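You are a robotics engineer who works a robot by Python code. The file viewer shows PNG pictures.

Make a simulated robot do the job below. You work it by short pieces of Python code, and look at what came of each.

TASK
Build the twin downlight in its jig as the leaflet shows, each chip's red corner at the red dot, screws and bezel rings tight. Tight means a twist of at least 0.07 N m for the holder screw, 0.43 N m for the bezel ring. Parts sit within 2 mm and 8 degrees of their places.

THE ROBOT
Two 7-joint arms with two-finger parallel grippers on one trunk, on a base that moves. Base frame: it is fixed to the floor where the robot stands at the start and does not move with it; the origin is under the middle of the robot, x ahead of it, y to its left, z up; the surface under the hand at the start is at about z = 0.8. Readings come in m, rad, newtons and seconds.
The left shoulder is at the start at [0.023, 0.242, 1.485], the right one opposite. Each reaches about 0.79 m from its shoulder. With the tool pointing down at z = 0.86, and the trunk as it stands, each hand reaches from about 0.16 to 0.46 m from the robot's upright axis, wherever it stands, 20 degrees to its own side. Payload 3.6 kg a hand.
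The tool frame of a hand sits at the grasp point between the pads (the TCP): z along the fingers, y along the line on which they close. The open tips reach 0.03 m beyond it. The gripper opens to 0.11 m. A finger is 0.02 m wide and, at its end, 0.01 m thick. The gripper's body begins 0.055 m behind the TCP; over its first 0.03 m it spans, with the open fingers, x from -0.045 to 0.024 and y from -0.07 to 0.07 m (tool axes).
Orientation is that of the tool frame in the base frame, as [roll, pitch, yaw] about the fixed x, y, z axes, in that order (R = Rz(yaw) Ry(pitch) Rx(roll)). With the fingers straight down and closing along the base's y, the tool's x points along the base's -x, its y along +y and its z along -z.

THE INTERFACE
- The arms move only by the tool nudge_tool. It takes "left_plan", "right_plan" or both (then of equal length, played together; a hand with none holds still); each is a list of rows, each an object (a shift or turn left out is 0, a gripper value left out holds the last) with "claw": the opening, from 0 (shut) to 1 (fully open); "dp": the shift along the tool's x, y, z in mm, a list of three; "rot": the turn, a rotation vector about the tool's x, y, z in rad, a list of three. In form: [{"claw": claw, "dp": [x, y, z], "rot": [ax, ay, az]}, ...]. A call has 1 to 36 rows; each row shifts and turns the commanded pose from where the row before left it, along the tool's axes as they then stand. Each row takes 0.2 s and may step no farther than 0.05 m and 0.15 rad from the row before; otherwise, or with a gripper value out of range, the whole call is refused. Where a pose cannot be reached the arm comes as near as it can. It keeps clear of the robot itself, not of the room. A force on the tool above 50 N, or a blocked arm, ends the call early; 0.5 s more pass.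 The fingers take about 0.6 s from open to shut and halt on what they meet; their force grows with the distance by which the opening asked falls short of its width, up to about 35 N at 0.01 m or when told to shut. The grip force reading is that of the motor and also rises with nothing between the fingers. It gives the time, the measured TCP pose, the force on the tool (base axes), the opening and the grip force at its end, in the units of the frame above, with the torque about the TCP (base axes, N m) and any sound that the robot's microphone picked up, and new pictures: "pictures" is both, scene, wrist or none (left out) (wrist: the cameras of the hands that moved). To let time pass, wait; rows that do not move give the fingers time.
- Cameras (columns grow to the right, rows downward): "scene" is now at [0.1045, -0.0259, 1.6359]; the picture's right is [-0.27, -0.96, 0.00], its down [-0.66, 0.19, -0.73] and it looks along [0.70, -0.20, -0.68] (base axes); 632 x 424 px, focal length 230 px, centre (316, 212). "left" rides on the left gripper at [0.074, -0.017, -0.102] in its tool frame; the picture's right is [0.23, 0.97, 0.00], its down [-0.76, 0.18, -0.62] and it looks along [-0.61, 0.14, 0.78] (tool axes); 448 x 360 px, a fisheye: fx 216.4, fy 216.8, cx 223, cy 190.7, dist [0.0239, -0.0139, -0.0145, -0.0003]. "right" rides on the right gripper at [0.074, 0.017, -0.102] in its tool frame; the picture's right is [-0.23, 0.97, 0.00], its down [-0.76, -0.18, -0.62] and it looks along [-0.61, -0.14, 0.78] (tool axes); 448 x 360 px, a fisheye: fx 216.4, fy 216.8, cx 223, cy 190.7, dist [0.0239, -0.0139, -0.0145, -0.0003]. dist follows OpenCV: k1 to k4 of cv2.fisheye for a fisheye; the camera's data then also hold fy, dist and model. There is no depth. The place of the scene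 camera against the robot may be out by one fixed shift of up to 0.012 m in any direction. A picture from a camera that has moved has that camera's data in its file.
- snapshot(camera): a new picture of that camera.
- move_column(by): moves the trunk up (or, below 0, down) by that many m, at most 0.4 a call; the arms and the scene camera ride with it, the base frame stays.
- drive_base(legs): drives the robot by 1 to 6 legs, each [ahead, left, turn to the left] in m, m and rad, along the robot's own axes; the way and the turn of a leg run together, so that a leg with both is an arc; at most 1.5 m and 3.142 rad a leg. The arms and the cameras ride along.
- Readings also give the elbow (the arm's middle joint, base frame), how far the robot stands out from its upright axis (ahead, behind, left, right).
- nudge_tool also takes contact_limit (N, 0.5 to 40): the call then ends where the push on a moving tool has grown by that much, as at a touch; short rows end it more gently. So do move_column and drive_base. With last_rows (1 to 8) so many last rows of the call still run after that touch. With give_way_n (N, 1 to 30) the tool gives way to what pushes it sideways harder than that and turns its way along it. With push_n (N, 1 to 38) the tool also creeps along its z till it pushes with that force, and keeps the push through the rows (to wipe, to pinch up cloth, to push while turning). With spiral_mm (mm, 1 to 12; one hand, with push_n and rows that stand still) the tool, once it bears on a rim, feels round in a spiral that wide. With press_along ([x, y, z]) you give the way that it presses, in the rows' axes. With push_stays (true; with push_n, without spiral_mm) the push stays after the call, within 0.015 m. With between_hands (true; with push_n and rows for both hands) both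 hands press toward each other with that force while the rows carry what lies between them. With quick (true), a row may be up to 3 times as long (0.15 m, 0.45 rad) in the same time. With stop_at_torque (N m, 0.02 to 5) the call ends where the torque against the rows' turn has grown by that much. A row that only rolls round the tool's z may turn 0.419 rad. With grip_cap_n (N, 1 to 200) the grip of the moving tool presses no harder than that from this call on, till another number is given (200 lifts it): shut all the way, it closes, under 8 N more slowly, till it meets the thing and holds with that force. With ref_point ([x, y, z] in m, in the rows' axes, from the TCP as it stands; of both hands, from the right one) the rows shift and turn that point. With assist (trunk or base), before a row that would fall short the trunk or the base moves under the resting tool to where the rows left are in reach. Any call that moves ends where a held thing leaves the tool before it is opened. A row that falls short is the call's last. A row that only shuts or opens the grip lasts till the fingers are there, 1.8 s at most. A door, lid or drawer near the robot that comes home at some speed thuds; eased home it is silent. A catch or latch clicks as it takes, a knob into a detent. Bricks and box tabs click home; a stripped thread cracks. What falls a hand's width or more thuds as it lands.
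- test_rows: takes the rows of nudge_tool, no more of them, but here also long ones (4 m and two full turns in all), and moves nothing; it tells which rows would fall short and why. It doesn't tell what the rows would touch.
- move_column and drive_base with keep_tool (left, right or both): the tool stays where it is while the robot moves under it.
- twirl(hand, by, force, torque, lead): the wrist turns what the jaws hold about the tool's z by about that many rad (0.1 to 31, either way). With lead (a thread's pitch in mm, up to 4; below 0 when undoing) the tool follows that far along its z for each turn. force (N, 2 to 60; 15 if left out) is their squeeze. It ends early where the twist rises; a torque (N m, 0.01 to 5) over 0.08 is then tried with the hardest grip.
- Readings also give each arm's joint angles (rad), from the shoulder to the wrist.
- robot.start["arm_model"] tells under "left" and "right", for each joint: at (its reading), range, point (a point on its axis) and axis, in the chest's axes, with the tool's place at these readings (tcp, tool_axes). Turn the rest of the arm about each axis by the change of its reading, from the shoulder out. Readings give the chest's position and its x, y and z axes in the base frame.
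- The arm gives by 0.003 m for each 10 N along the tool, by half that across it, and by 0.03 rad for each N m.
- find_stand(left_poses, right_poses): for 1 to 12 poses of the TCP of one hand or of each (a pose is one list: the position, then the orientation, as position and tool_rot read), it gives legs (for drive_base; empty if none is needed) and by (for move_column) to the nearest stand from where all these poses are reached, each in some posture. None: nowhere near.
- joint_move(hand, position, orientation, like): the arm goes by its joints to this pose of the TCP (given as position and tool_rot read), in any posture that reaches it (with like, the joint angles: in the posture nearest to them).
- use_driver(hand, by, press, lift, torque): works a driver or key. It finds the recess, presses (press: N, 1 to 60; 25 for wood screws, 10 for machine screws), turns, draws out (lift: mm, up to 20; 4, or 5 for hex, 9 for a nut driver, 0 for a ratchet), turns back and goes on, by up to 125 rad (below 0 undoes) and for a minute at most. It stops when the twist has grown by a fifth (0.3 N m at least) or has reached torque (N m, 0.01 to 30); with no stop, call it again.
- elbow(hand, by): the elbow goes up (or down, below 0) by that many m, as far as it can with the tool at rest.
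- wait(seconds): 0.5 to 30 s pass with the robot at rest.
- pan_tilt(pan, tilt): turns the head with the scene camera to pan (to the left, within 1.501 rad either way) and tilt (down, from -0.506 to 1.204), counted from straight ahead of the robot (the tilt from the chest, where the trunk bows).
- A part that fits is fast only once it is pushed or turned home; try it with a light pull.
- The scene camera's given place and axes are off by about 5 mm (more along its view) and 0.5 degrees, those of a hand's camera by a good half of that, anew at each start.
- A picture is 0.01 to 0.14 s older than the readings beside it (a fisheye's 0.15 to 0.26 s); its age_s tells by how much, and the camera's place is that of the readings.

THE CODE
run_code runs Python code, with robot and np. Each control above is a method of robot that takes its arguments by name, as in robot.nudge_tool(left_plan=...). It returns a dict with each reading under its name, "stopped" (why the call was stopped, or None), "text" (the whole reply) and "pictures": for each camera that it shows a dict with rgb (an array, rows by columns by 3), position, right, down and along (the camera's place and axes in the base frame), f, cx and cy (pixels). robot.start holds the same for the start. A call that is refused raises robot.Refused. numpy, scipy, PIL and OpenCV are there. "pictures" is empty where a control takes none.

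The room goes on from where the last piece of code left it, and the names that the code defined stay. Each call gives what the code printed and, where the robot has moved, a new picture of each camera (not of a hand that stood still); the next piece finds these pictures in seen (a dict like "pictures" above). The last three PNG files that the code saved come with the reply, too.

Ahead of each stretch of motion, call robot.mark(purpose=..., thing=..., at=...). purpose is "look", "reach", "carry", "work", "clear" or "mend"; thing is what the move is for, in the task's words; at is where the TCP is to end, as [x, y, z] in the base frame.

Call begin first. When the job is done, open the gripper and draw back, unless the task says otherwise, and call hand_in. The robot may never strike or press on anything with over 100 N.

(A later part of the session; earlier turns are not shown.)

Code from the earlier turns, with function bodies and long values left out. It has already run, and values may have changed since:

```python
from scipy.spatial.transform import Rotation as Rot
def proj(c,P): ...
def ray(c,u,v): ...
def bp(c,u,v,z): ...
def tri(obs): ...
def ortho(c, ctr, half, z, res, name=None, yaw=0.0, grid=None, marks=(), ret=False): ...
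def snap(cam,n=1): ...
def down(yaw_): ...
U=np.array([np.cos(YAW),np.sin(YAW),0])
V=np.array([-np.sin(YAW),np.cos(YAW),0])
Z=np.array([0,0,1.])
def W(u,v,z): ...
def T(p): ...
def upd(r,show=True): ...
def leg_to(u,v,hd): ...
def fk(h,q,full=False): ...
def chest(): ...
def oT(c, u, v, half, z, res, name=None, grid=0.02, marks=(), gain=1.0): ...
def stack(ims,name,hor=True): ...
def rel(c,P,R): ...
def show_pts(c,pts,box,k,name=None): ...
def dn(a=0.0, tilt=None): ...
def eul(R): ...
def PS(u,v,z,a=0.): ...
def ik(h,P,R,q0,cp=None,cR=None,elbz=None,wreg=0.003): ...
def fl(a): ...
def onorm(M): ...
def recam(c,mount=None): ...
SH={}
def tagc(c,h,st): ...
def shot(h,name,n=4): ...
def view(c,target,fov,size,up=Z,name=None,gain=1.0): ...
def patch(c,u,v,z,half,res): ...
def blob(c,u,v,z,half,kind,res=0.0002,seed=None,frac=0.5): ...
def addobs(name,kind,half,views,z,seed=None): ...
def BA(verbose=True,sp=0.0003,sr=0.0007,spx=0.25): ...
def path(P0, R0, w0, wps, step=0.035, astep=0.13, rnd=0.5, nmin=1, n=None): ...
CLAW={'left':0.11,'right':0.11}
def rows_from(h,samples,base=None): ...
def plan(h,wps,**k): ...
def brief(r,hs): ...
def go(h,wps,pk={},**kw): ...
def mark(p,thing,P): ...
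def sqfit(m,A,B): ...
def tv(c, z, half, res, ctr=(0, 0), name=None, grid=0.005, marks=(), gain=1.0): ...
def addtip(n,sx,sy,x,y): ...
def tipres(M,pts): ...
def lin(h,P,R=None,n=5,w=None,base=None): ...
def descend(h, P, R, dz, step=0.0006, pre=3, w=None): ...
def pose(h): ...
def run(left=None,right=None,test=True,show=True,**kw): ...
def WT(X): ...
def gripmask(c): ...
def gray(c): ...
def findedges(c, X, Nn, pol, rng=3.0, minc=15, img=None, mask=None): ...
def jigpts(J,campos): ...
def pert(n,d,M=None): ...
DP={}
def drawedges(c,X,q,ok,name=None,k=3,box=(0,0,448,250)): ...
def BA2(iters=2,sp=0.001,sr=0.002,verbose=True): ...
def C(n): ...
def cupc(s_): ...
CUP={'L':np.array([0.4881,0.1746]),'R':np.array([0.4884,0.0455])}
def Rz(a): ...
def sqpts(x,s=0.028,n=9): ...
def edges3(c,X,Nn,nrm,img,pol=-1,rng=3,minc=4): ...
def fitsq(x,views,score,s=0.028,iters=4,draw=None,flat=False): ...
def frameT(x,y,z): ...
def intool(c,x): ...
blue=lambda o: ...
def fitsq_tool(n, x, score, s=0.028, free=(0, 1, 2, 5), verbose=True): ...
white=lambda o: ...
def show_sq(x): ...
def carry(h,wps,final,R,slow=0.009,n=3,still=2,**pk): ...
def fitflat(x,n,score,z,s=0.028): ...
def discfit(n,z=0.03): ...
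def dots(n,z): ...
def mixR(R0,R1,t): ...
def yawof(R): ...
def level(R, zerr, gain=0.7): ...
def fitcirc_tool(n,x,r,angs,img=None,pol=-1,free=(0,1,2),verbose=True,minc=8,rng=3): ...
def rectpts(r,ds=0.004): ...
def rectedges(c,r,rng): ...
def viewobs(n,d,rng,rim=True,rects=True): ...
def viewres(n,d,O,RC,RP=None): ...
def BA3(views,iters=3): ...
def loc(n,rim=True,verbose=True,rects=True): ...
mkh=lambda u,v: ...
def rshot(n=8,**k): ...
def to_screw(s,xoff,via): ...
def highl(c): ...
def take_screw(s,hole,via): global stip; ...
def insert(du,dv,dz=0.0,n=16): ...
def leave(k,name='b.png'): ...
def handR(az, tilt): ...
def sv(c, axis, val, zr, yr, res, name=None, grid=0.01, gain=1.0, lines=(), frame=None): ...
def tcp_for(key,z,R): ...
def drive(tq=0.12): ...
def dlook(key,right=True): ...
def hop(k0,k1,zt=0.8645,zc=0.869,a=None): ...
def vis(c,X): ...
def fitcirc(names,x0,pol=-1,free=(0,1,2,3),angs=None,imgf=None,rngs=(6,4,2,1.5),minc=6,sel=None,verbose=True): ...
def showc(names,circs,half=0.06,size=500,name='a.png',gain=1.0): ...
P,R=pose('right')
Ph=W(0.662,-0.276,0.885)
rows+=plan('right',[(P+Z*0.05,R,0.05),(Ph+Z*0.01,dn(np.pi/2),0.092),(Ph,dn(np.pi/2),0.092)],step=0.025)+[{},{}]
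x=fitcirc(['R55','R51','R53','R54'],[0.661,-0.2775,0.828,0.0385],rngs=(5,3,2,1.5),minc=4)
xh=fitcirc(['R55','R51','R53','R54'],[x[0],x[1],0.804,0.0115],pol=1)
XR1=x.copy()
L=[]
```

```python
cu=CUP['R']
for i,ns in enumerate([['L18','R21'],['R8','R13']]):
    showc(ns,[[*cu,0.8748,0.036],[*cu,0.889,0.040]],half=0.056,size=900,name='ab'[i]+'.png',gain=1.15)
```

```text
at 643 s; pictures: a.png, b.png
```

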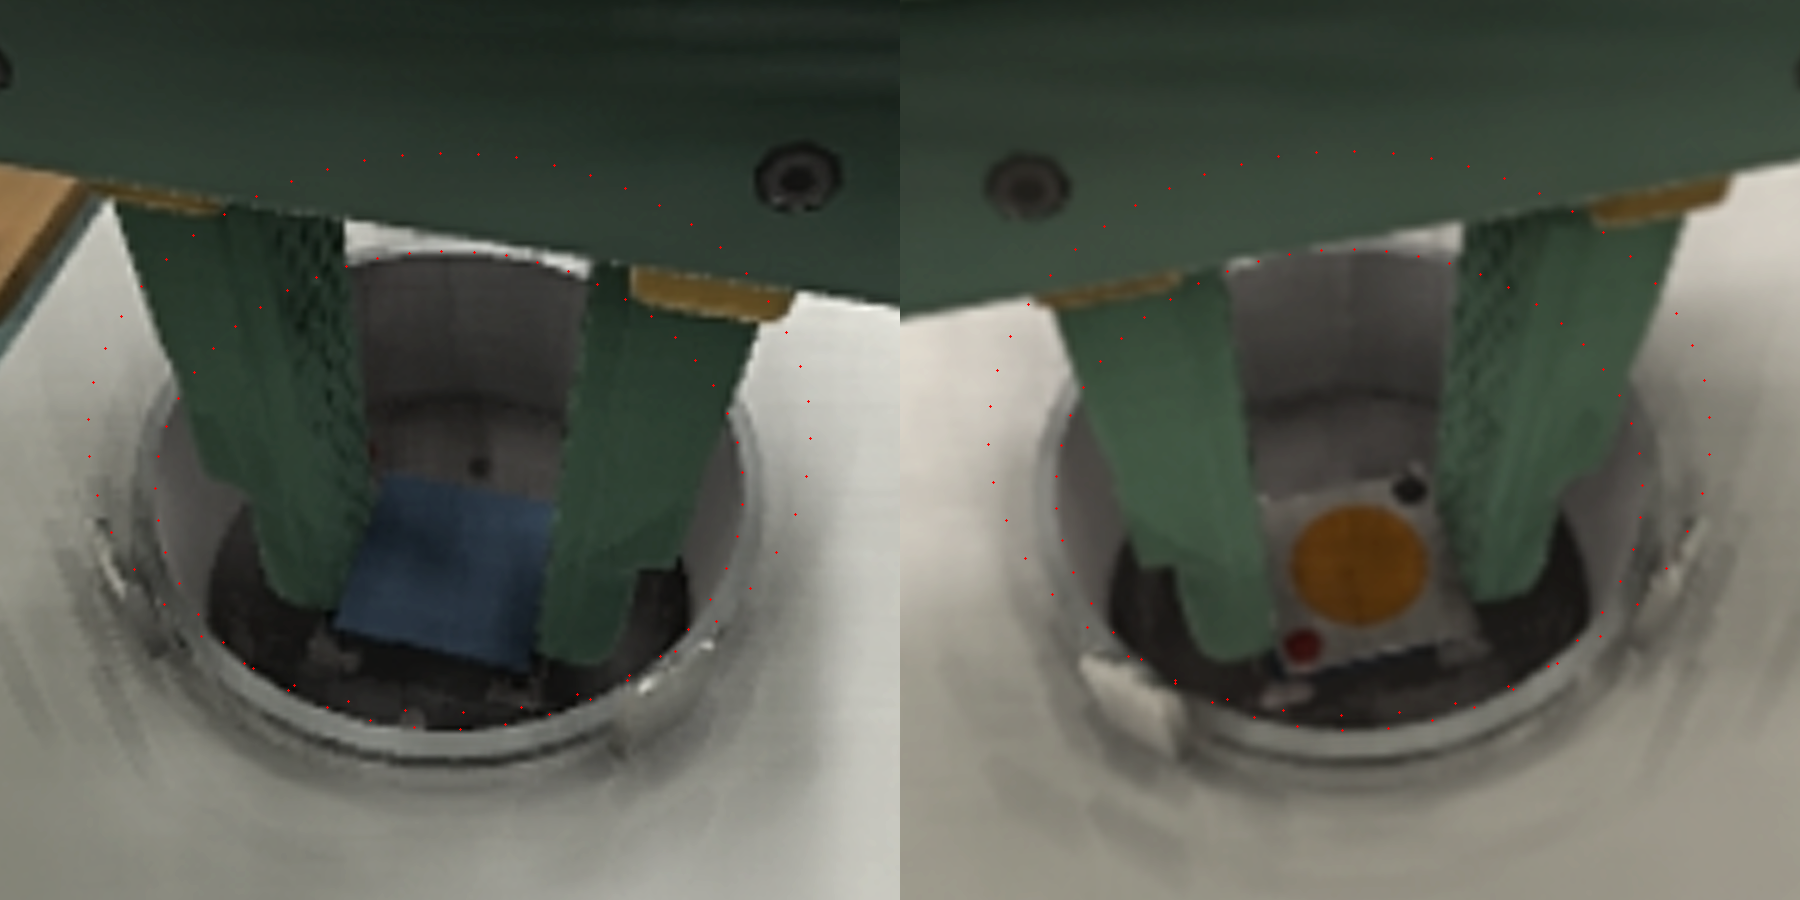

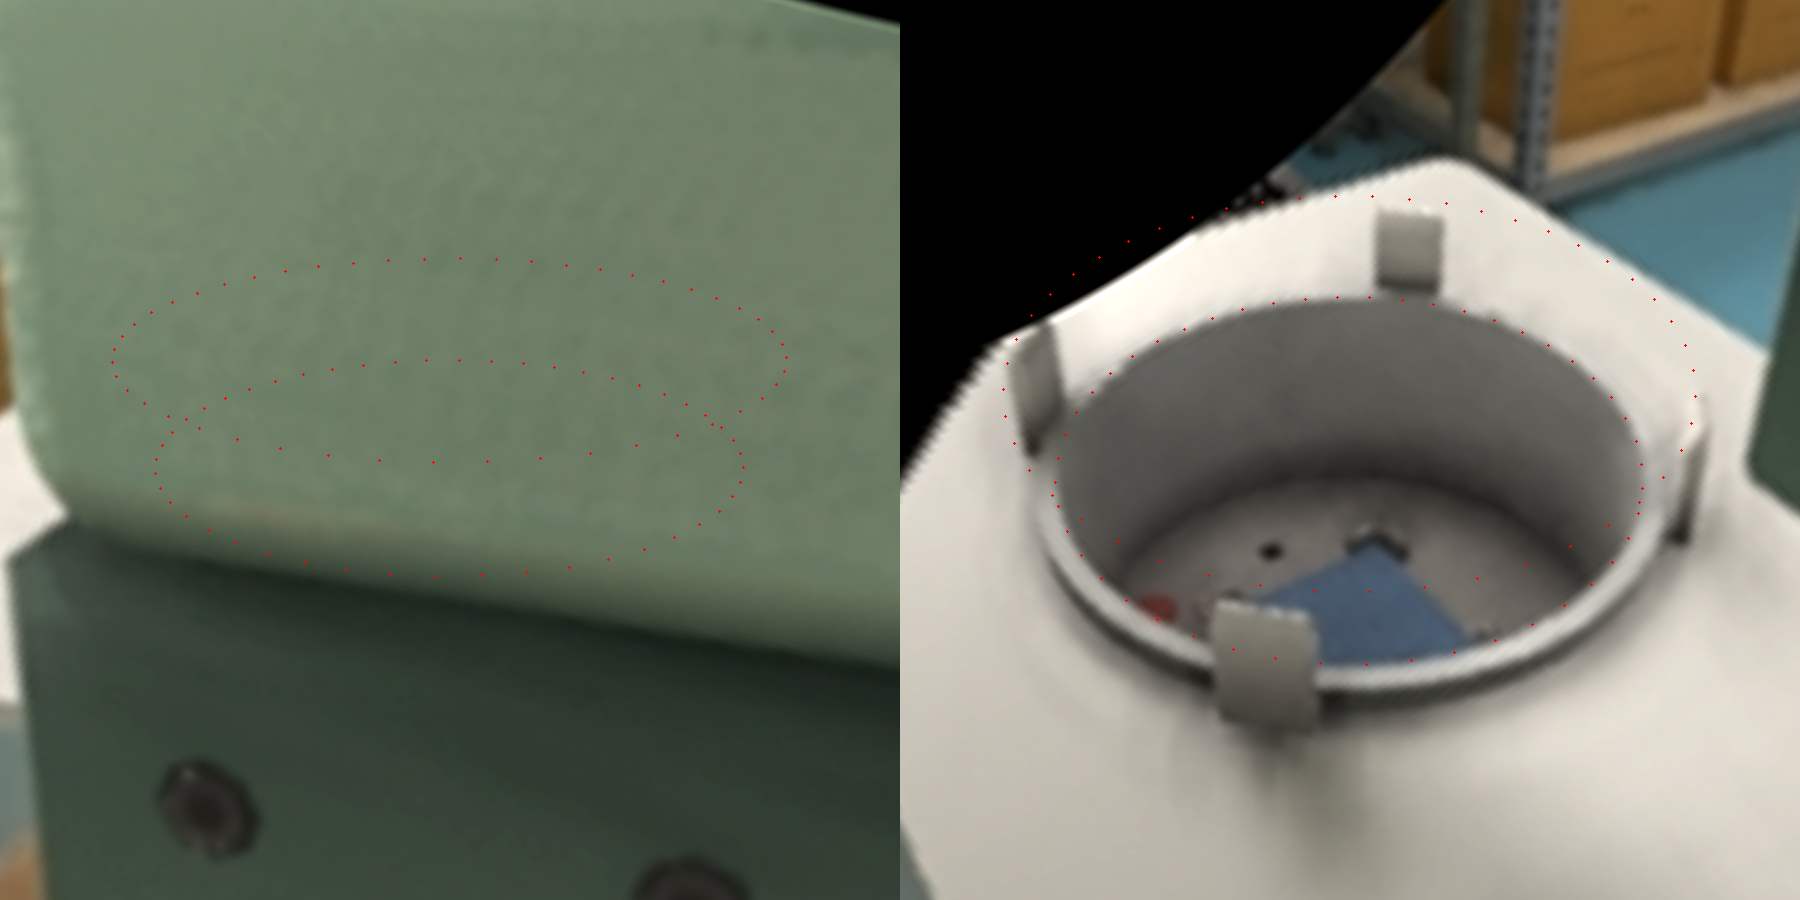

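```python
c=C('R55'); P,R=pose('right')
tgt=W(0.6593,-0.2783,0.8545); R1=level(R,c['R'][:,2],0.8)
d=tgt-c['P']; P1=P+d*np.array([0.8,0.8,1])
mark('reach','reflector 1',tgt)
rows=rows_from('right',lin('right',P1+Z*0.012,R1,2,0.09)); b=(P1+Z*0.012,R1)
rows+=rows_from('right',lin('right',P1,R1,2,0.09,base=b),base=b)+[{},{}]
r=run(right=rows)
c=rshot(rim=False)
x=fitcirc(['R55','R56','R51','R53','R54'],XR1,rngs=(5,3,2,1.5),minc=4)
x2=fitcirc(['R55','R56'],XR1,rngs=(5,3,2,1.5),minc=4)
an=np.linspace(0,2*np.pi,120,endpoint=False)
for rr_ in(0.0385,0.039,0.0395): fitcirc_tool('R56',[0,0,0.027],rr_,an,minc=4,rng=5)
showc(['R55','R56'],[x2],size=800)
```

```text
t 644.4 stopped: None
  right T [ 0.6599 -0.2769  0.8548] a 1.560 zaxis [-0.003  0.003 -1.   ] F [-1.   0.4 -0.9] M [-0.02 -0.02 -0.04] w 0.0903 g 0.1 
     q [0.805, 0.909, -1.014, 1.501, 1.595, -1.653, -0.557] elb [ 0.4  -0.39  1.12]
  >> left_mean force : [0.26, 0.45, 0.44]
  >> right_mean force : [0.45, -0.03, -0.29]
  >> right joints allow a turn about the tool's z of : [3.491, -2.443]
   cmd [ 0.6646 -0.2783  0.8561] meas-cmd mm [-4.7  1.4 -1.3]
R56 true TCP [ 0.6601 -0.2764  0.8552] +- [1.   0.9  0.82] corr [ 0.1  0.5  0.4  0.5  0.4 -0.7] zaxis [-0.003   0.0035 -1.    ] a 1.5589 {'jig': 0, 'block': 0, 'rack': 0, 'lboard': 14} res 0.13
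['R55', 'R56', 'R51', 'R53', 'R54'] [ 0.6598 -0.2782  0.8271  0.039 ] n [113, 96, 71, 64, 57] res 0.76
['R55', 'R56'] [ 0.6587 -0.2822  0.8348  0.0368] n [113, 95] res 0.44
R56 circle in tool mm [ 2.36  0.01 26.62 38.5 ] n 96 res 0.21
R56 circle in tool mm [ 1.46 -0.22 28.28 39.  ] n 96 res 0.20
R56 circle in tool mm [ 0.55 -0.46 29.95 39.5 ] n 96 res 0.21
at 644 s; pictures: scene, right, a.png
```

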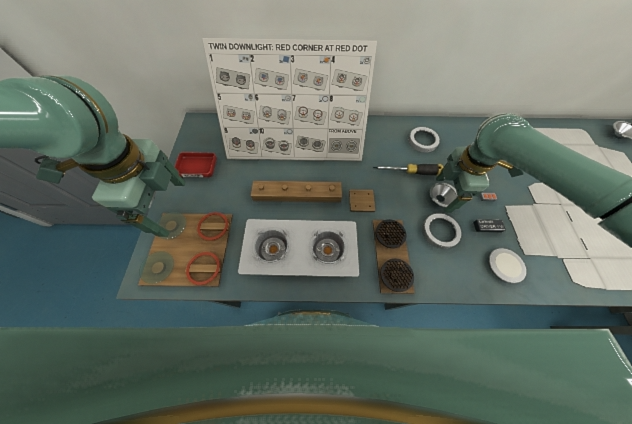

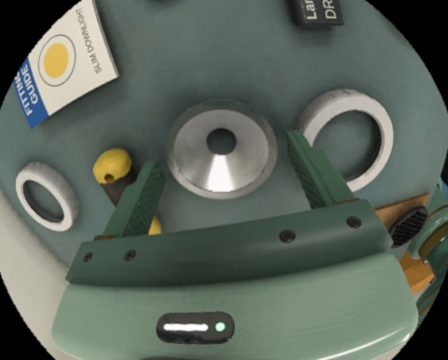

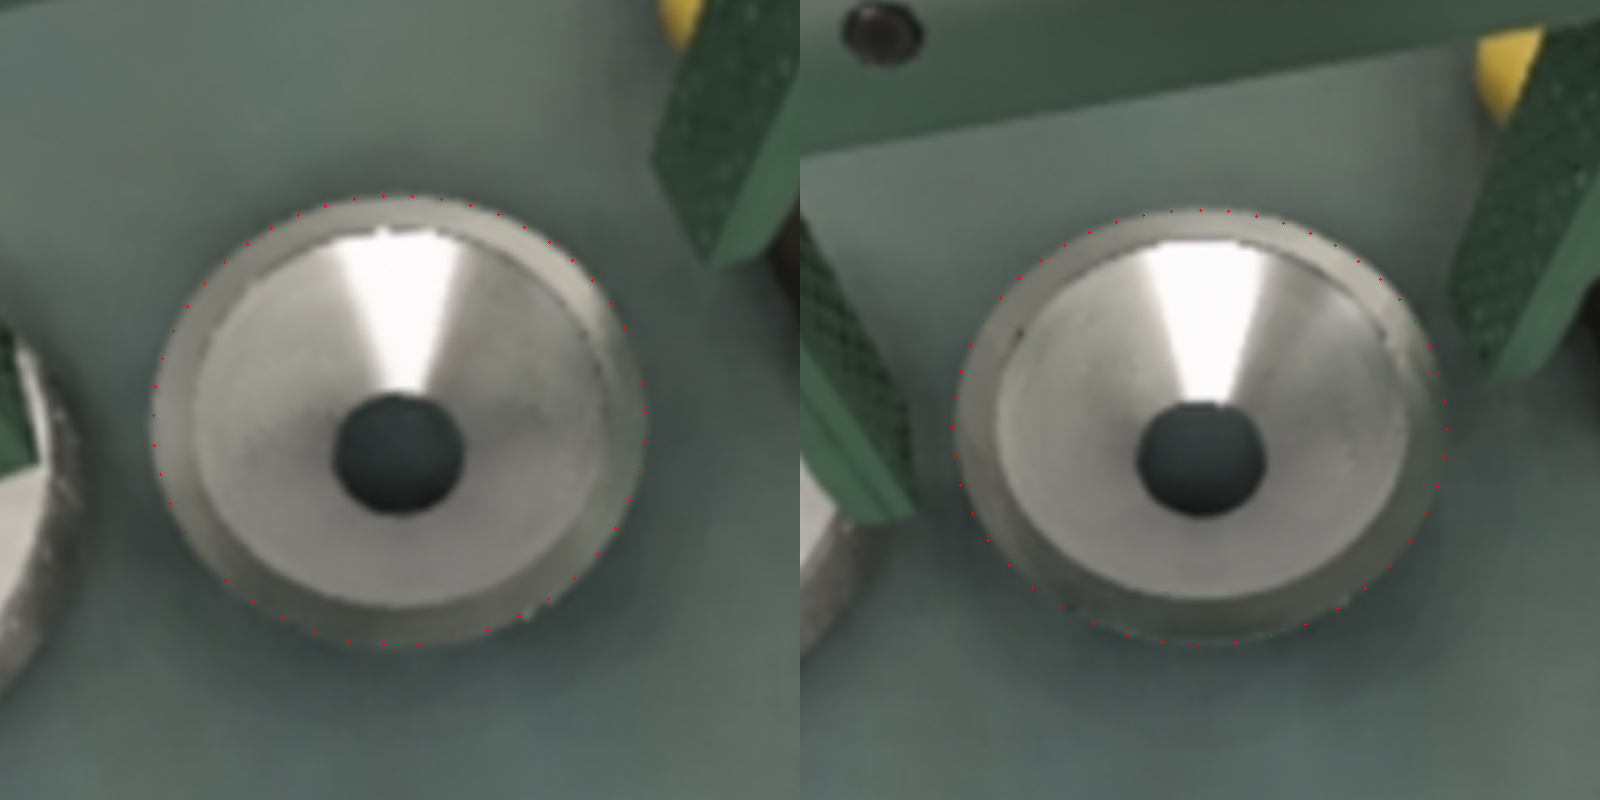

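```python
P,R=pose('right'); P1=P+R@np.array([0.0016,0,0.0007])
rows=rows_from('right',lin('right',P1,R,2,0.083))+[{'claw':0.0},{},{},{}]
r=run(right=rows,grip_cap_n=10)
c=rshot(rim=False)
for rr_ in(0.038,0.0385,0.039): fitcirc_tool('R57',[0,0,0.027],rr_,an,minc=4,rng=5)
tv(c,0.026,0.055,0.00012,name='a.png',grid=0.01,marks=[(0,0,0.0385)])
```

```text
t 646.8 stopped: None
  right T [ 0.6584 -0.2795  0.8546] a 1.560 zaxis [-0.003  0.003 -1.   ] F [ 0.4 -0.2  0.5] M [ 0.01 -0.03  0.01] w 0.0774 g 7.3 
     q [0.801, 0.911, -1.012, 1.499, 1.595, -1.649, -0.562] elb [ 0.4  -0.39  1.11]
  >> left_mean force : [0.12, -0.03, -0.04]
  >> right_mean force : [0.44, -0.18, 0.66]
  >> right joints allow a turn about the tool's z of : [3.491, -2.443]
   cmd [ 0.6646 -0.2799  0.8554] meas-cmd mm [-6.2  0.4 -0.8]
R57 true TCP [ 0.6593 -0.2786  0.8545] +- [1.   0.9  0.82] corr [ 0.8  1.  -0.1  0.1 -0.7 -2. ] zaxis [-0.0018  0.0032 -1.    ] a 1.5575 {'jig': 0, 'block': 0, 'rack': 0, 'lboard': 13} res 0.16
R57 circle in tool mm [ 2.23  0.45 23.46 38.  ] n 79 res 0.20
R57 circle in tool mm [ 1.31  0.21 25.11 38.5 ] n 79 res 0.20
R57 circle in tool mm [ 0.39 -0.03 26.75 39.  ] n 79 res 0.20
at 647 s; pictures: scene, right, a.png
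```

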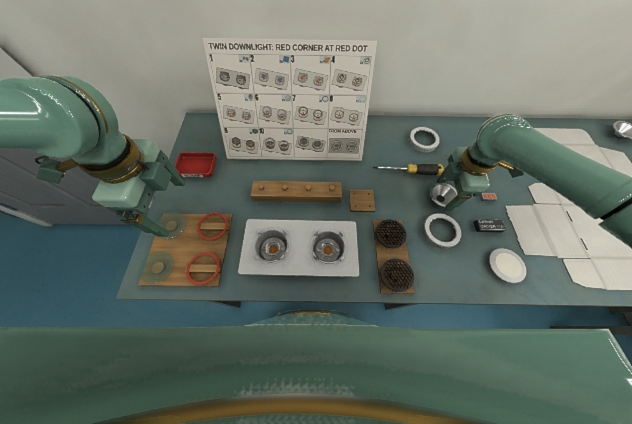

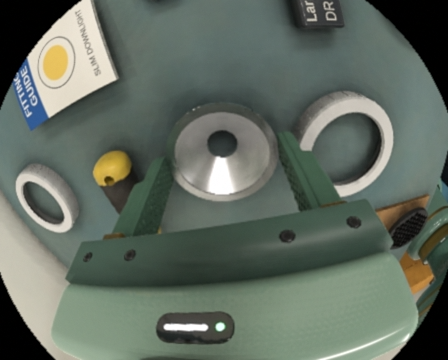

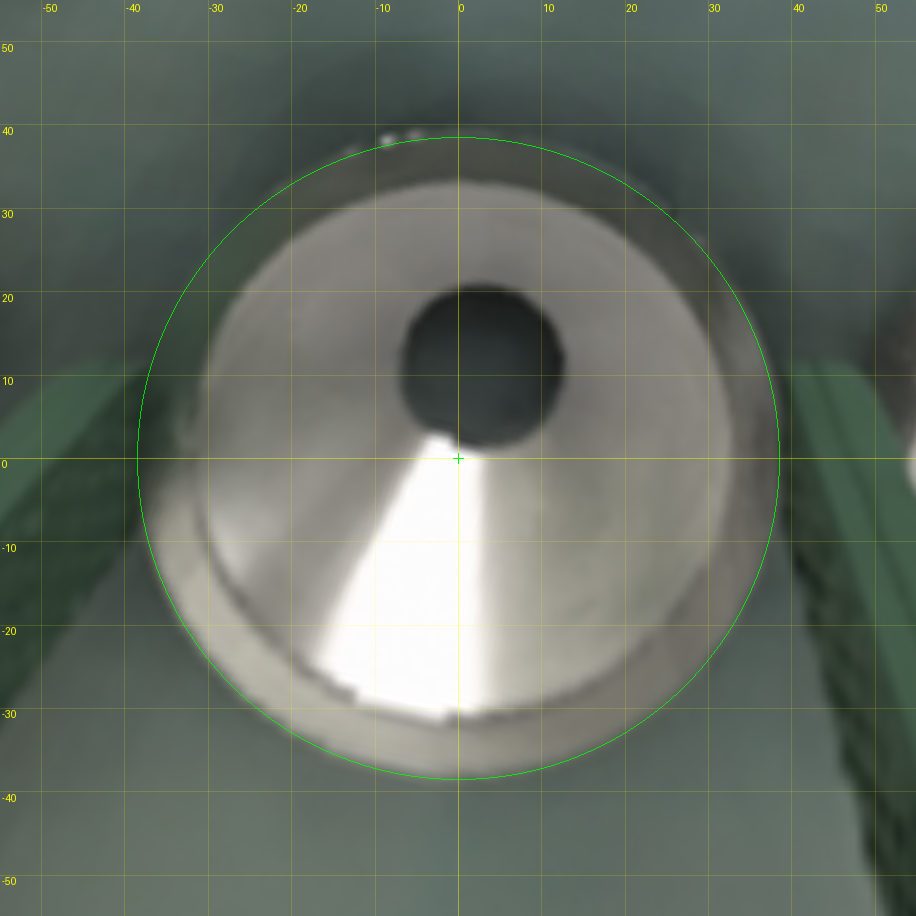

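```python
P,R=pose('right')
mark('carry','reflector 1',W(*CUP['L'],0.9023))
r=run(right=rows_from('right',lin('right',P+Z*0.004,R,1)+[(P+Z*0.014,R,None),(P+Z*0.028,R,None)])+[{},{}])
c=rshot(rim=False)
xo=fitcirc_tool('R58',[0,0,0.027],0.039,an,minc=4,rng=5)
xi=fitcirc_tool('R58',[0,0,0.052],0.0115,an,minc=4,rng=6,pol=1)
xi0=fitcirc_tool('R57',[0,0,0.052],0.0115,an,minc=4,rng=6,pol=1)
```

```text
t 648.0 stopped: None
  right T [ 0.6578 -0.2804  0.8823] a 1.560 zaxis [-0.003  0.003 -1.   ] F [ 0.2  0.8 -0.4] M [0.02 0.02 0.01] w 0.0774 g 8.1 
     q [0.84, 0.951, -1.007, 1.564, 1.662, -1.719, -0.511] elb [ 0.4  -0.4   1.13]
  >> left_mean force : [0.23, -0.05, -0.18]
  >> right_mean force : [-0.08, 0.33, 0.46]
  >> right joints allow a turn about the tool's z of : [3.491, -2.443]
   cmd [ 0.6646 -0.2799  0.8834] meas-cmd mm [-6.9 -0.4 -1.1]
R58 true TCP [ 0.6584 -0.2799  0.8819] +- [0.98 0.9  0.86] corr [ 0.6  0.4 -0.4 -0.1 -1.1 -1. ] zaxis [-0.0014  0.0029 -1.    ] a 1.5586 {'jig': 0, 'block': 0, 'rack': 0, 'lboard': 13} res 0.12
R58 circle in tool mm [ 0.52 -0.08 26.64 39.  ] n 45 res 0.17
R58 circle in tool mm [ 1.66  0.39 45.28 11.5 ] n 120 res 0.20
R57 circle in tool mm [ 1.18  0.34 46.16 11.5 ] n 120 res 0.14
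at 648 s; pictures: scene, right
```

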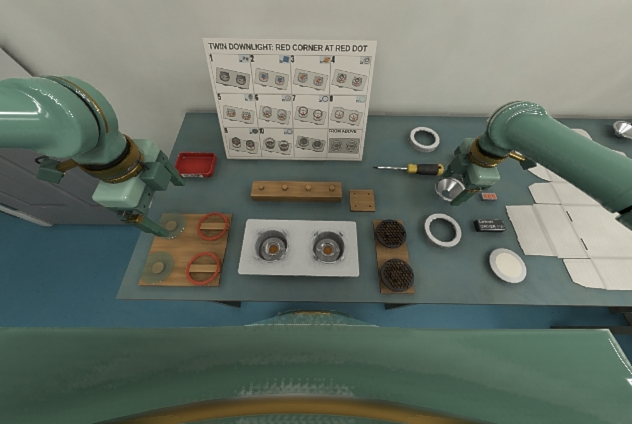

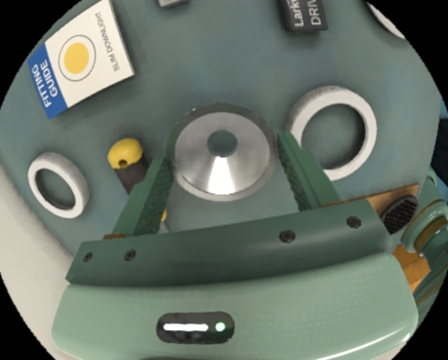

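```python
P,R=pose('right')
Pf=W(CUP['L'][0]+0.002,CUP['L'][1],0.924)
rows=plan('right',[(W(0.64,-0.22,0.95),R),(W(0.52,0.08,0.965),R),(Pf+Z*0.04,R),(Pf+Z*0.012,R)],step=0.035)
b=(Pf+Z*0.012,R); rows+=rows_from('right',lin('right',Pf,R,2,base=b),base=b)+[{},{}]
r=run(right=rows)
c=rshot(rim=False)
xo=fitcirc_tool('R59',[0,0,0.027],0.039,an,minc=4,rng=3,pol=1)
xi=fitcirc_tool('R59',[0.001,0,0.046],0.0115,an,minc=4,rng=3,pol=1)
oT(c,*CUP['L'],0.06,0.888,0.00012,'a.png',grid=0.01,marks=[(*CUP['L'],0.0395)])
```

```text
t 652.3 stopped: None
  right T [0.4907 0.1764 0.9258] a 1.560 zaxis [-0.002  0.001 -1.   ] F [-0.1  0.4 -0.4] M [0.02 0.01 0.02] w 0.0774 g 7.2 
     q [1.091, -0.056, -1.543, 1.705, 1.726, -2.091, 0.883] elb [ 0.51 -0.11  1.1 ]
  >> left_mean force : [0.16, 0.15, 0.2]
  >> right_mean force : [-0.27, 0.16, -0.37]
  >> right joints allow a turn about the tool's z of : [2.094, -4.014]
   cmd [0.4901 0.1746 0.924 ] meas-cmd mm [0.6 1.8 1.8]
R59 true TCP [0.4885 0.1745 0.9262] +- [0.1  0.3  0.16] corr [-2.2 -1.9  0.4  0.3 -1.5  5.2] zaxis [-0.0001  0.0013 -1.    ] a 1.5648 {'jig': 74, 'block': 0, 'rack': 109, 'lboard': 0} res 0.16
R59 circle in tool mm [-1.2  -0.15 28.53 39.  ] n 77 res 0.31
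R59 circle in tool mm [-5.29 -1.4  63.35 11.5 ] n 119 res 0.78
at 652 s; pictures: scene, right, a.png
```

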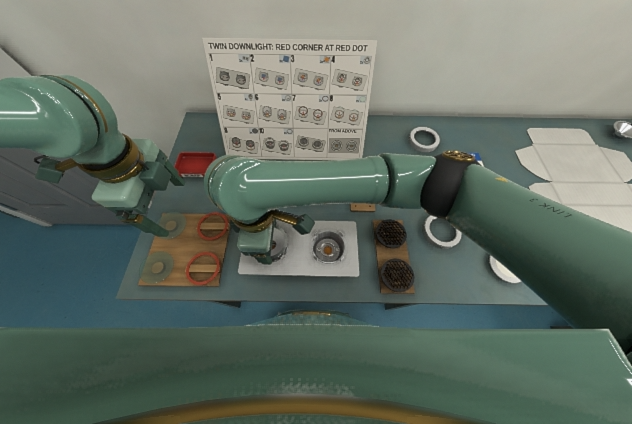

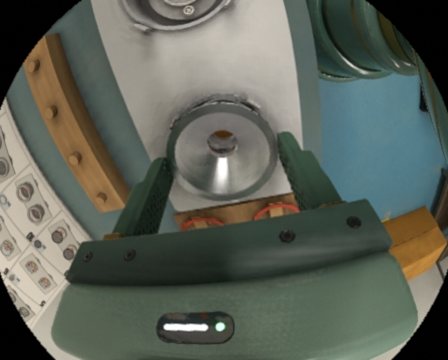

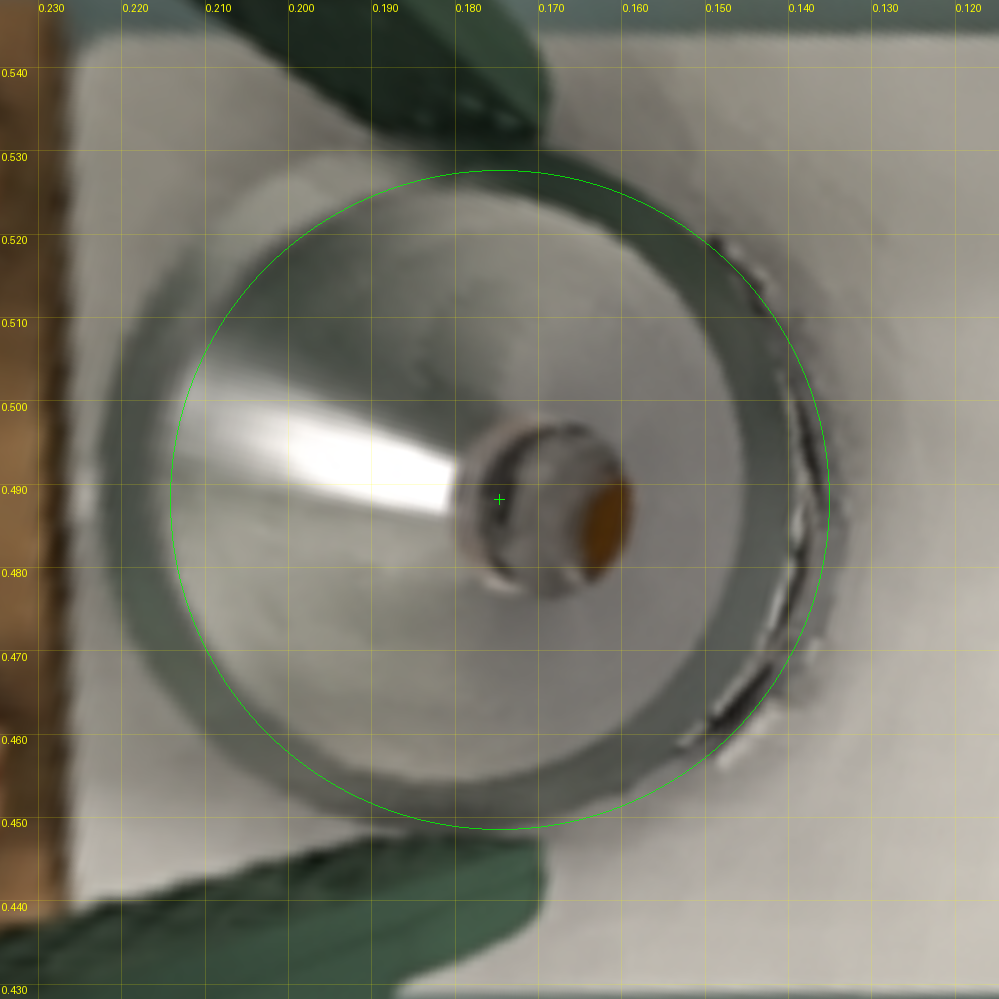

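```python
for n in('R57','R58','R59'): fitcirc_tool(n,[0.0005,0,0.0262],0.032,np.linspace(-1.6,1.6,60),minc=3,rng=3,pol=-1,free=(0,1))
P,R=pose('right')
P1=P-0.0003*U+0.0005*V-Z*0.0085
r=run(right=rows_from('right',lin('right',P1,R,3))+[{},{}],show=False)
c=rshot(rim=False)
```

```text
R57 circle in tool mm [ 1.15  0.35 26.2  32.  ] n 59 res 0.37
R58 circle in tool mm [ 1.15  0.33 26.2  32.  ] n 58 res 0.37
R59 circle in tool mm [ 1.06  0.22 26.2  32.  ] n 60 res 0.39
R60 true TCP [0.4882 0.1758 0.9174] +- [0.09 0.29 0.15] corr [-0.1  0.2 -0.1  0.2 -2.2  5.2] zaxis [ 0.0006  0.0012 -1.    ] a 1.5648 {'jig': 71, 'block': 0, 'rack': 106, 'lboard': 0} res 0.15
at 653 s; pictures: scene, right
```

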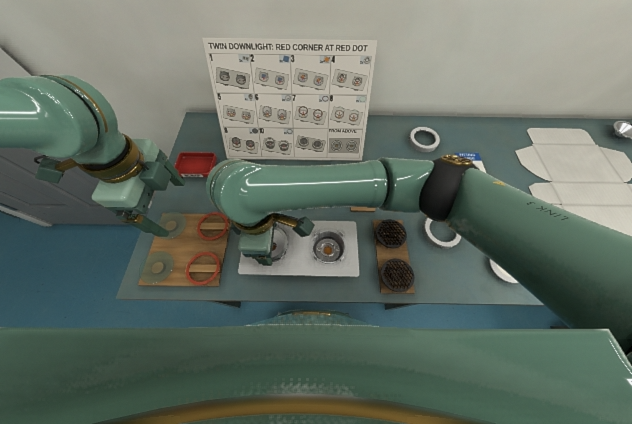

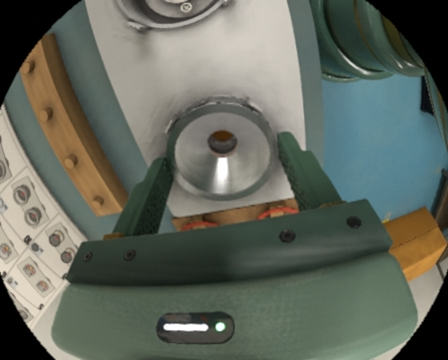

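```python
def creep(h,steps,dxy=(0,0)):
    P,R=pose(h); z=np.cumsum(steps); d=dxy[0]*U+dxy[1]*V
    return rows_from(h,[(P+d-Z*s,R,None) for s in z])
rows=creep('right',[0.0009]*6+[0.0018]*4+[0.0006]*8,(0,-0.0002))
r=run(right=rows,contact_limit=2.2)
c=rshot(rim=False)
fitcirc_tool('R61',[0.0005,0,0.0262],0.032,np.linspace(-1.6,1.6,60),minc=3,rng=3,pol=-1,free=(0,1))
showc(['R60','R61'],[[*CUP['L'],0.8765,0.039]],half=0.055,size=800)
```

```text
t 656.0 stopped: stopped in row 10 (right hand): the force on the tool changed by as much as was asked; the commanded pose now lies on the row's line, as far along as the tool got
  right T [0.4894 0.1756 0.9091] a 1.560 zaxis [-0.002  0.001 -1.   ] F [ 0.2 -0.4  0.1] M [-0.01  0.02 -0.04] w 0.0774 g 7.3 
     q [1.052, -0.054, -1.555, 1.676, 1.667, -2.058, 0.838] elb [ 0.5  -0.11  1.09]
  >> right joints allow a turn about the tool's z of : [2.094, -3.84]
  >> stopped in row 10 (right hand) : the force on the tool changed by as much as was asked; the commanded pose now lies on the row's line, as far along as the tool got
   cmd [0.4898 0.1749 0.9091] meas-cmd mm [-0.4  0.7 -0. ]
R61 true TCP [0.489  0.1751 0.9084] +- [0.11 0.57 0.14] corr [-0.4 -0.5 -0.7 -0.4 -0.6  5.2] zaxis [-0.001   0.0006 -1.    ] a 1.5648 {'jig': 47, 'block': 0, 'rack': 102, 'lboard': 0} res 0.15
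R61 circle in tool mm [ 1.6   0.41 26.2  32.  ] n 49 res 0.25
at 656 s; pictures: scene, right, a.png
```

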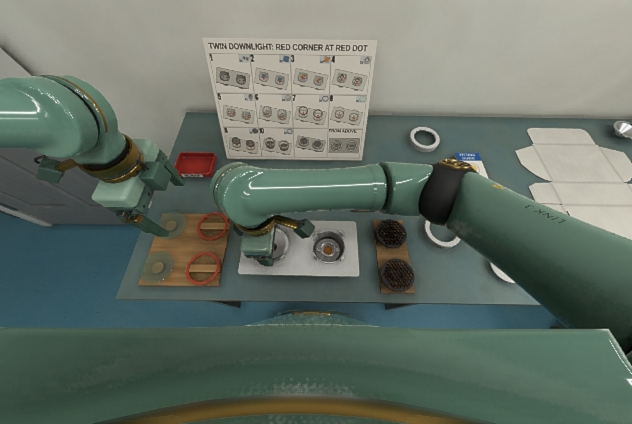

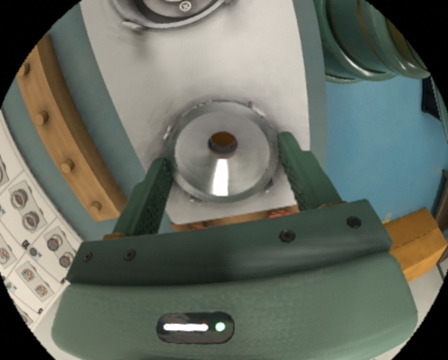

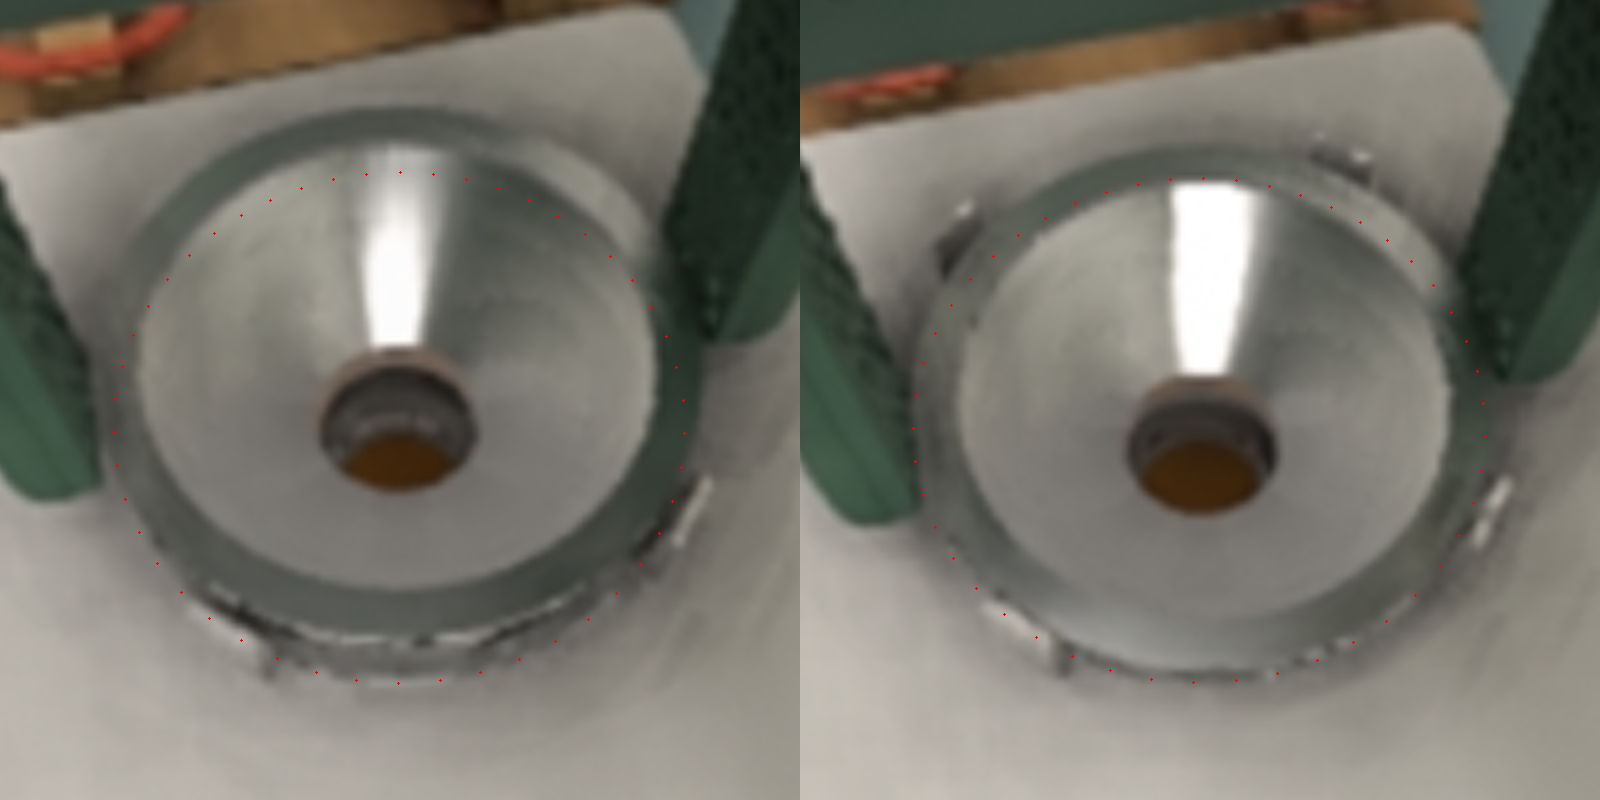

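```python
rows=creep('right',[0.0,0.0003]+[0.0006]*12,(-0.0005,0.0002))
r=run(right=rows,contact_limit=2.5)
c=rshot(rim=False)
fitcirc_tool('R62',[0.0005,0,0.0262],0.032,np.linspace(-1.6,1.6,60),minc=3,rng=3,pol=-1,free=(0,1))
showc(['R61','R62'],[[*CUP['L'],0.8765,0.039]],half=0.055,size=800)
```

```text
t 657.5 stopped: stopped in row 5 (right hand): the force on the tool changed by as much as was asked; the commanded pose now lies on the row's line, as far along as the tool got
  right T [0.4891 0.1755 0.9086] a 1.560 zaxis [-0.003  0.001 -1.   ] F [-1.6 -0.5  0.7] M [-0.01  0.07  0.02] w 0.0774 g 7.7 
     q [1.052, -0.054, -1.555, 1.674, 1.667, -2.056, 0.836] elb [ 0.5  -0.11  1.08]
  >> right joints allow a turn about the tool's z of : [2.094, -3.84]
  >> stopped in row 5 (right hand) : the force on the tool changed by as much as was asked; the commanded pose now lies on the row's line, as far along as the tool got
   cmd [0.4893 0.1751 0.9086] meas-cmd mm [-0.2  0.4 -0. ]
R62 true TCP [0.4886 0.175  0.9078] +- [0.11 0.58 0.15] corr [-0.5 -0.5 -0.8 -0.8 -0.5  5.1] zaxis [-0.002   0.0002 -1.    ] a 1.5647 {'jig': 44, 'block': 0, 'rack': 102, 'lboard': 0} res 0.16
R62 circle in tool mm [ 1.57  0.41 26.2  32.  ] n 51 res 0.24
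at 658 s; pictures: scene, a.png
```

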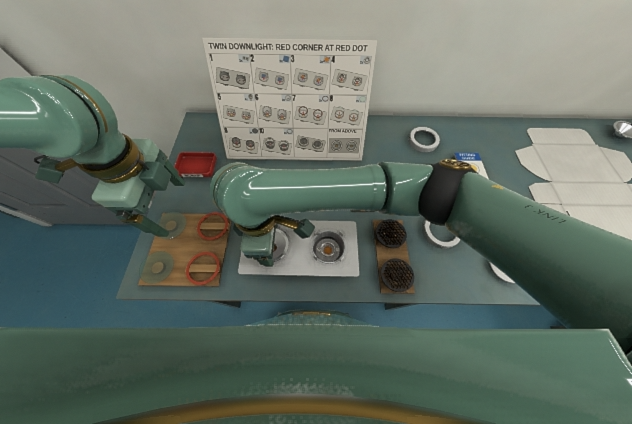

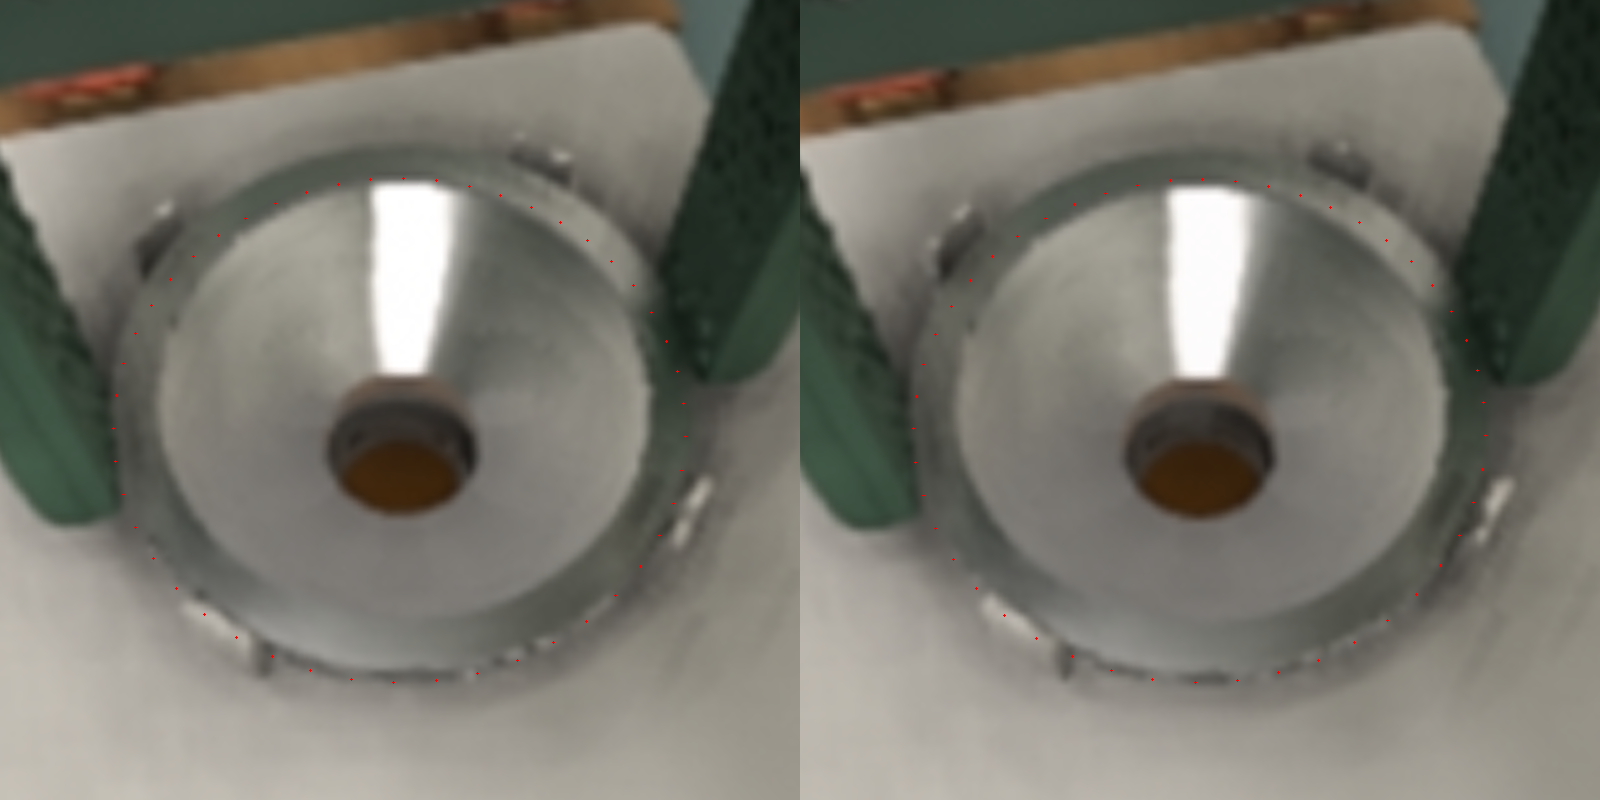

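```python
ims=[tv(C(n),0.0477,0.022,0.0001,grid=0.005,marks=[(0.0004,0.0001,0.0116)],gain=1.3) for n in('R58','R60','R62')]
a=stack(ims,None)
ims=[oT(C(n),*CUP['L'],0.022,0.854,0.0001,grid=0.005,marks=[(*CUP['L'],0.0116)],gain=1.5) for n in('R60','R62','R31')]
stack([a,stack(ims,None)],'a.png',hor=False)
ims=[oT(C(n),*CUP['L'],0.025,0.854,0.0001,grid=0.005,marks=[(*CUP['L'],0.014),(*CUP['L'],0.017)],gain=1.3) for n in('Ld5','Ld2','L35')]
stack(ims,'b.png')
```

```text
at 658 s; pictures: a.png, b.png
```

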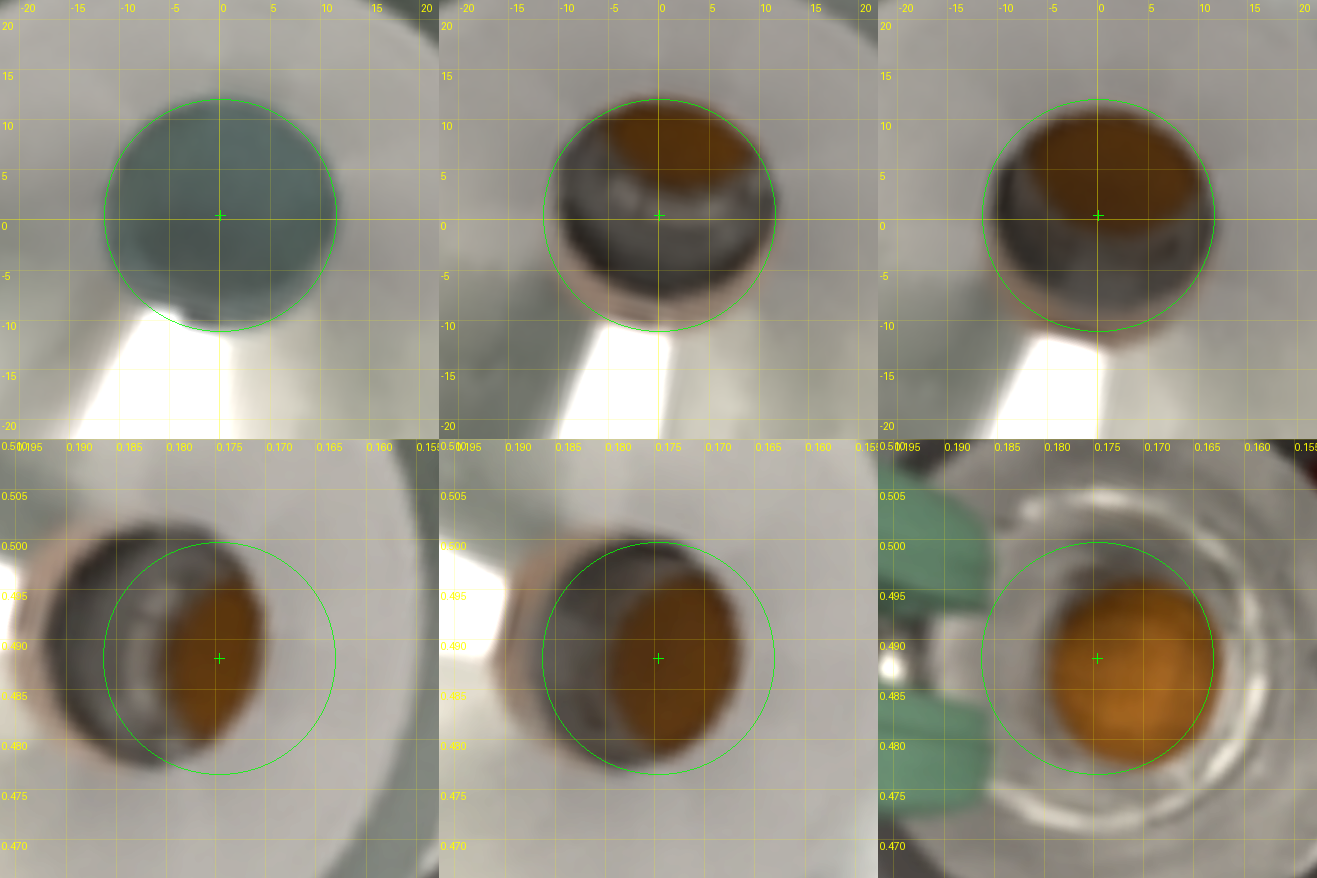

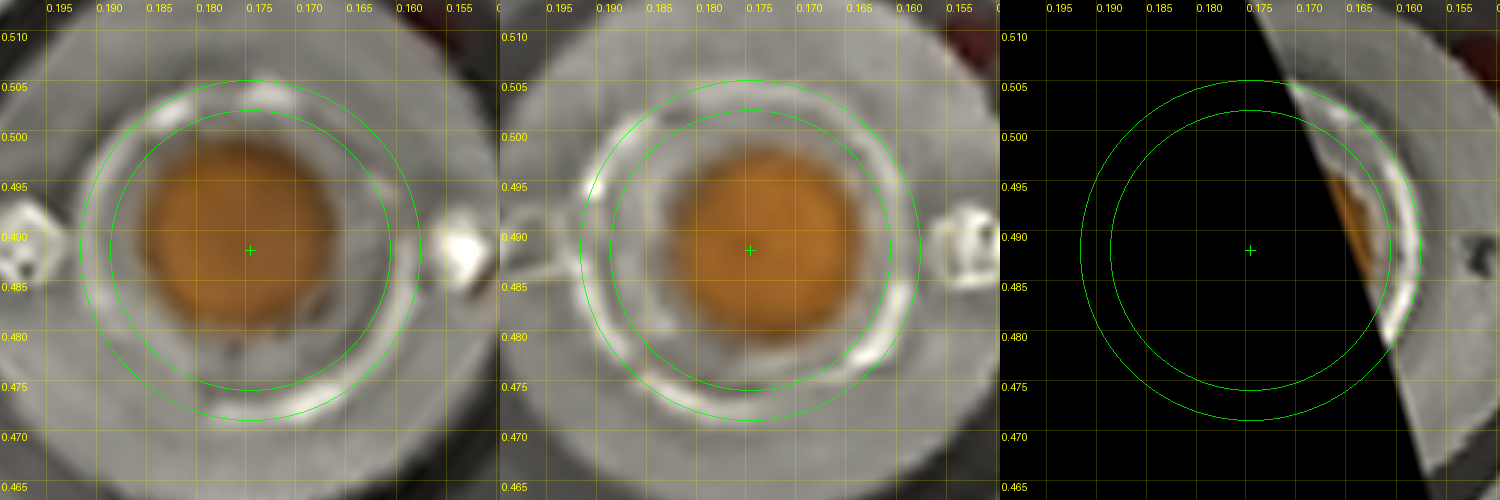

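```python
P,R=pose('right'); piv=np.array([0,0,0.0267])
R1=R@Rot.from_rotvec([0,0.04,0]).as_matrix(); P1=P+R@piv-R1@piv+Z*0.0005-0.0005*U
rows=rows_from('right',lin('right',P1,R1,3))+[{},{}]
r=run(right=rows)
c=rshot(rim=False)
print('flange',np.round(T(c['P']+c['R']@np.array([0.0005,0,0.0267])),4),'neck',np.round(T(c['P']+c['R']@np.array([-0.0009,0.0001,0.054])),4))
ims=[tv(C(n),0.0477,0.022,0.0001,grid=0.005,marks=[(0.0004,0.0001,0.0116)],gain=1.3) for n in('R62','R63')]
stack(ims,'a.png')
```

```text
t 658.6 stopped: None
  right T [0.4879 0.1755 0.9093] a 1.557 zaxis [ 0.    -0.033 -0.999] F [1.  0.6 0.2] M [0.01 0.   0.01] w 0.0774 g 8.1 
     q [1.073, -0.077, -1.574, 1.653, 1.705, -2.084, 0.867] elb [ 0.51 -0.11  1.09]
  >> left_mean force : [0.12, 0.02, -0.44]
  >> right_mean force : [0.03, -0.13, 0.1]
  >> right joints allow a turn about the tool's z of : [2.094, -3.84]
   cmd [0.4888 0.1762 0.9091] meas-cmd mm [-0.9 -0.7  0.2]
R63 true TCP [0.488  0.1758 0.9092] +- [0.11 0.56 0.15] corr [ 0.1  0.4 -0.1 -1.3 -1.4  7.6] zaxis [ 0.0018 -0.0343 -0.9994] a 1.5642 {'jig': 47, 'block': 0, 'rack': 106, 'lboard': 0} res 0.17
flange [0.488  0.1744 0.8825] neck [0.488  0.1749 0.8552]
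at 659 s; pictures: scene, a.png
```

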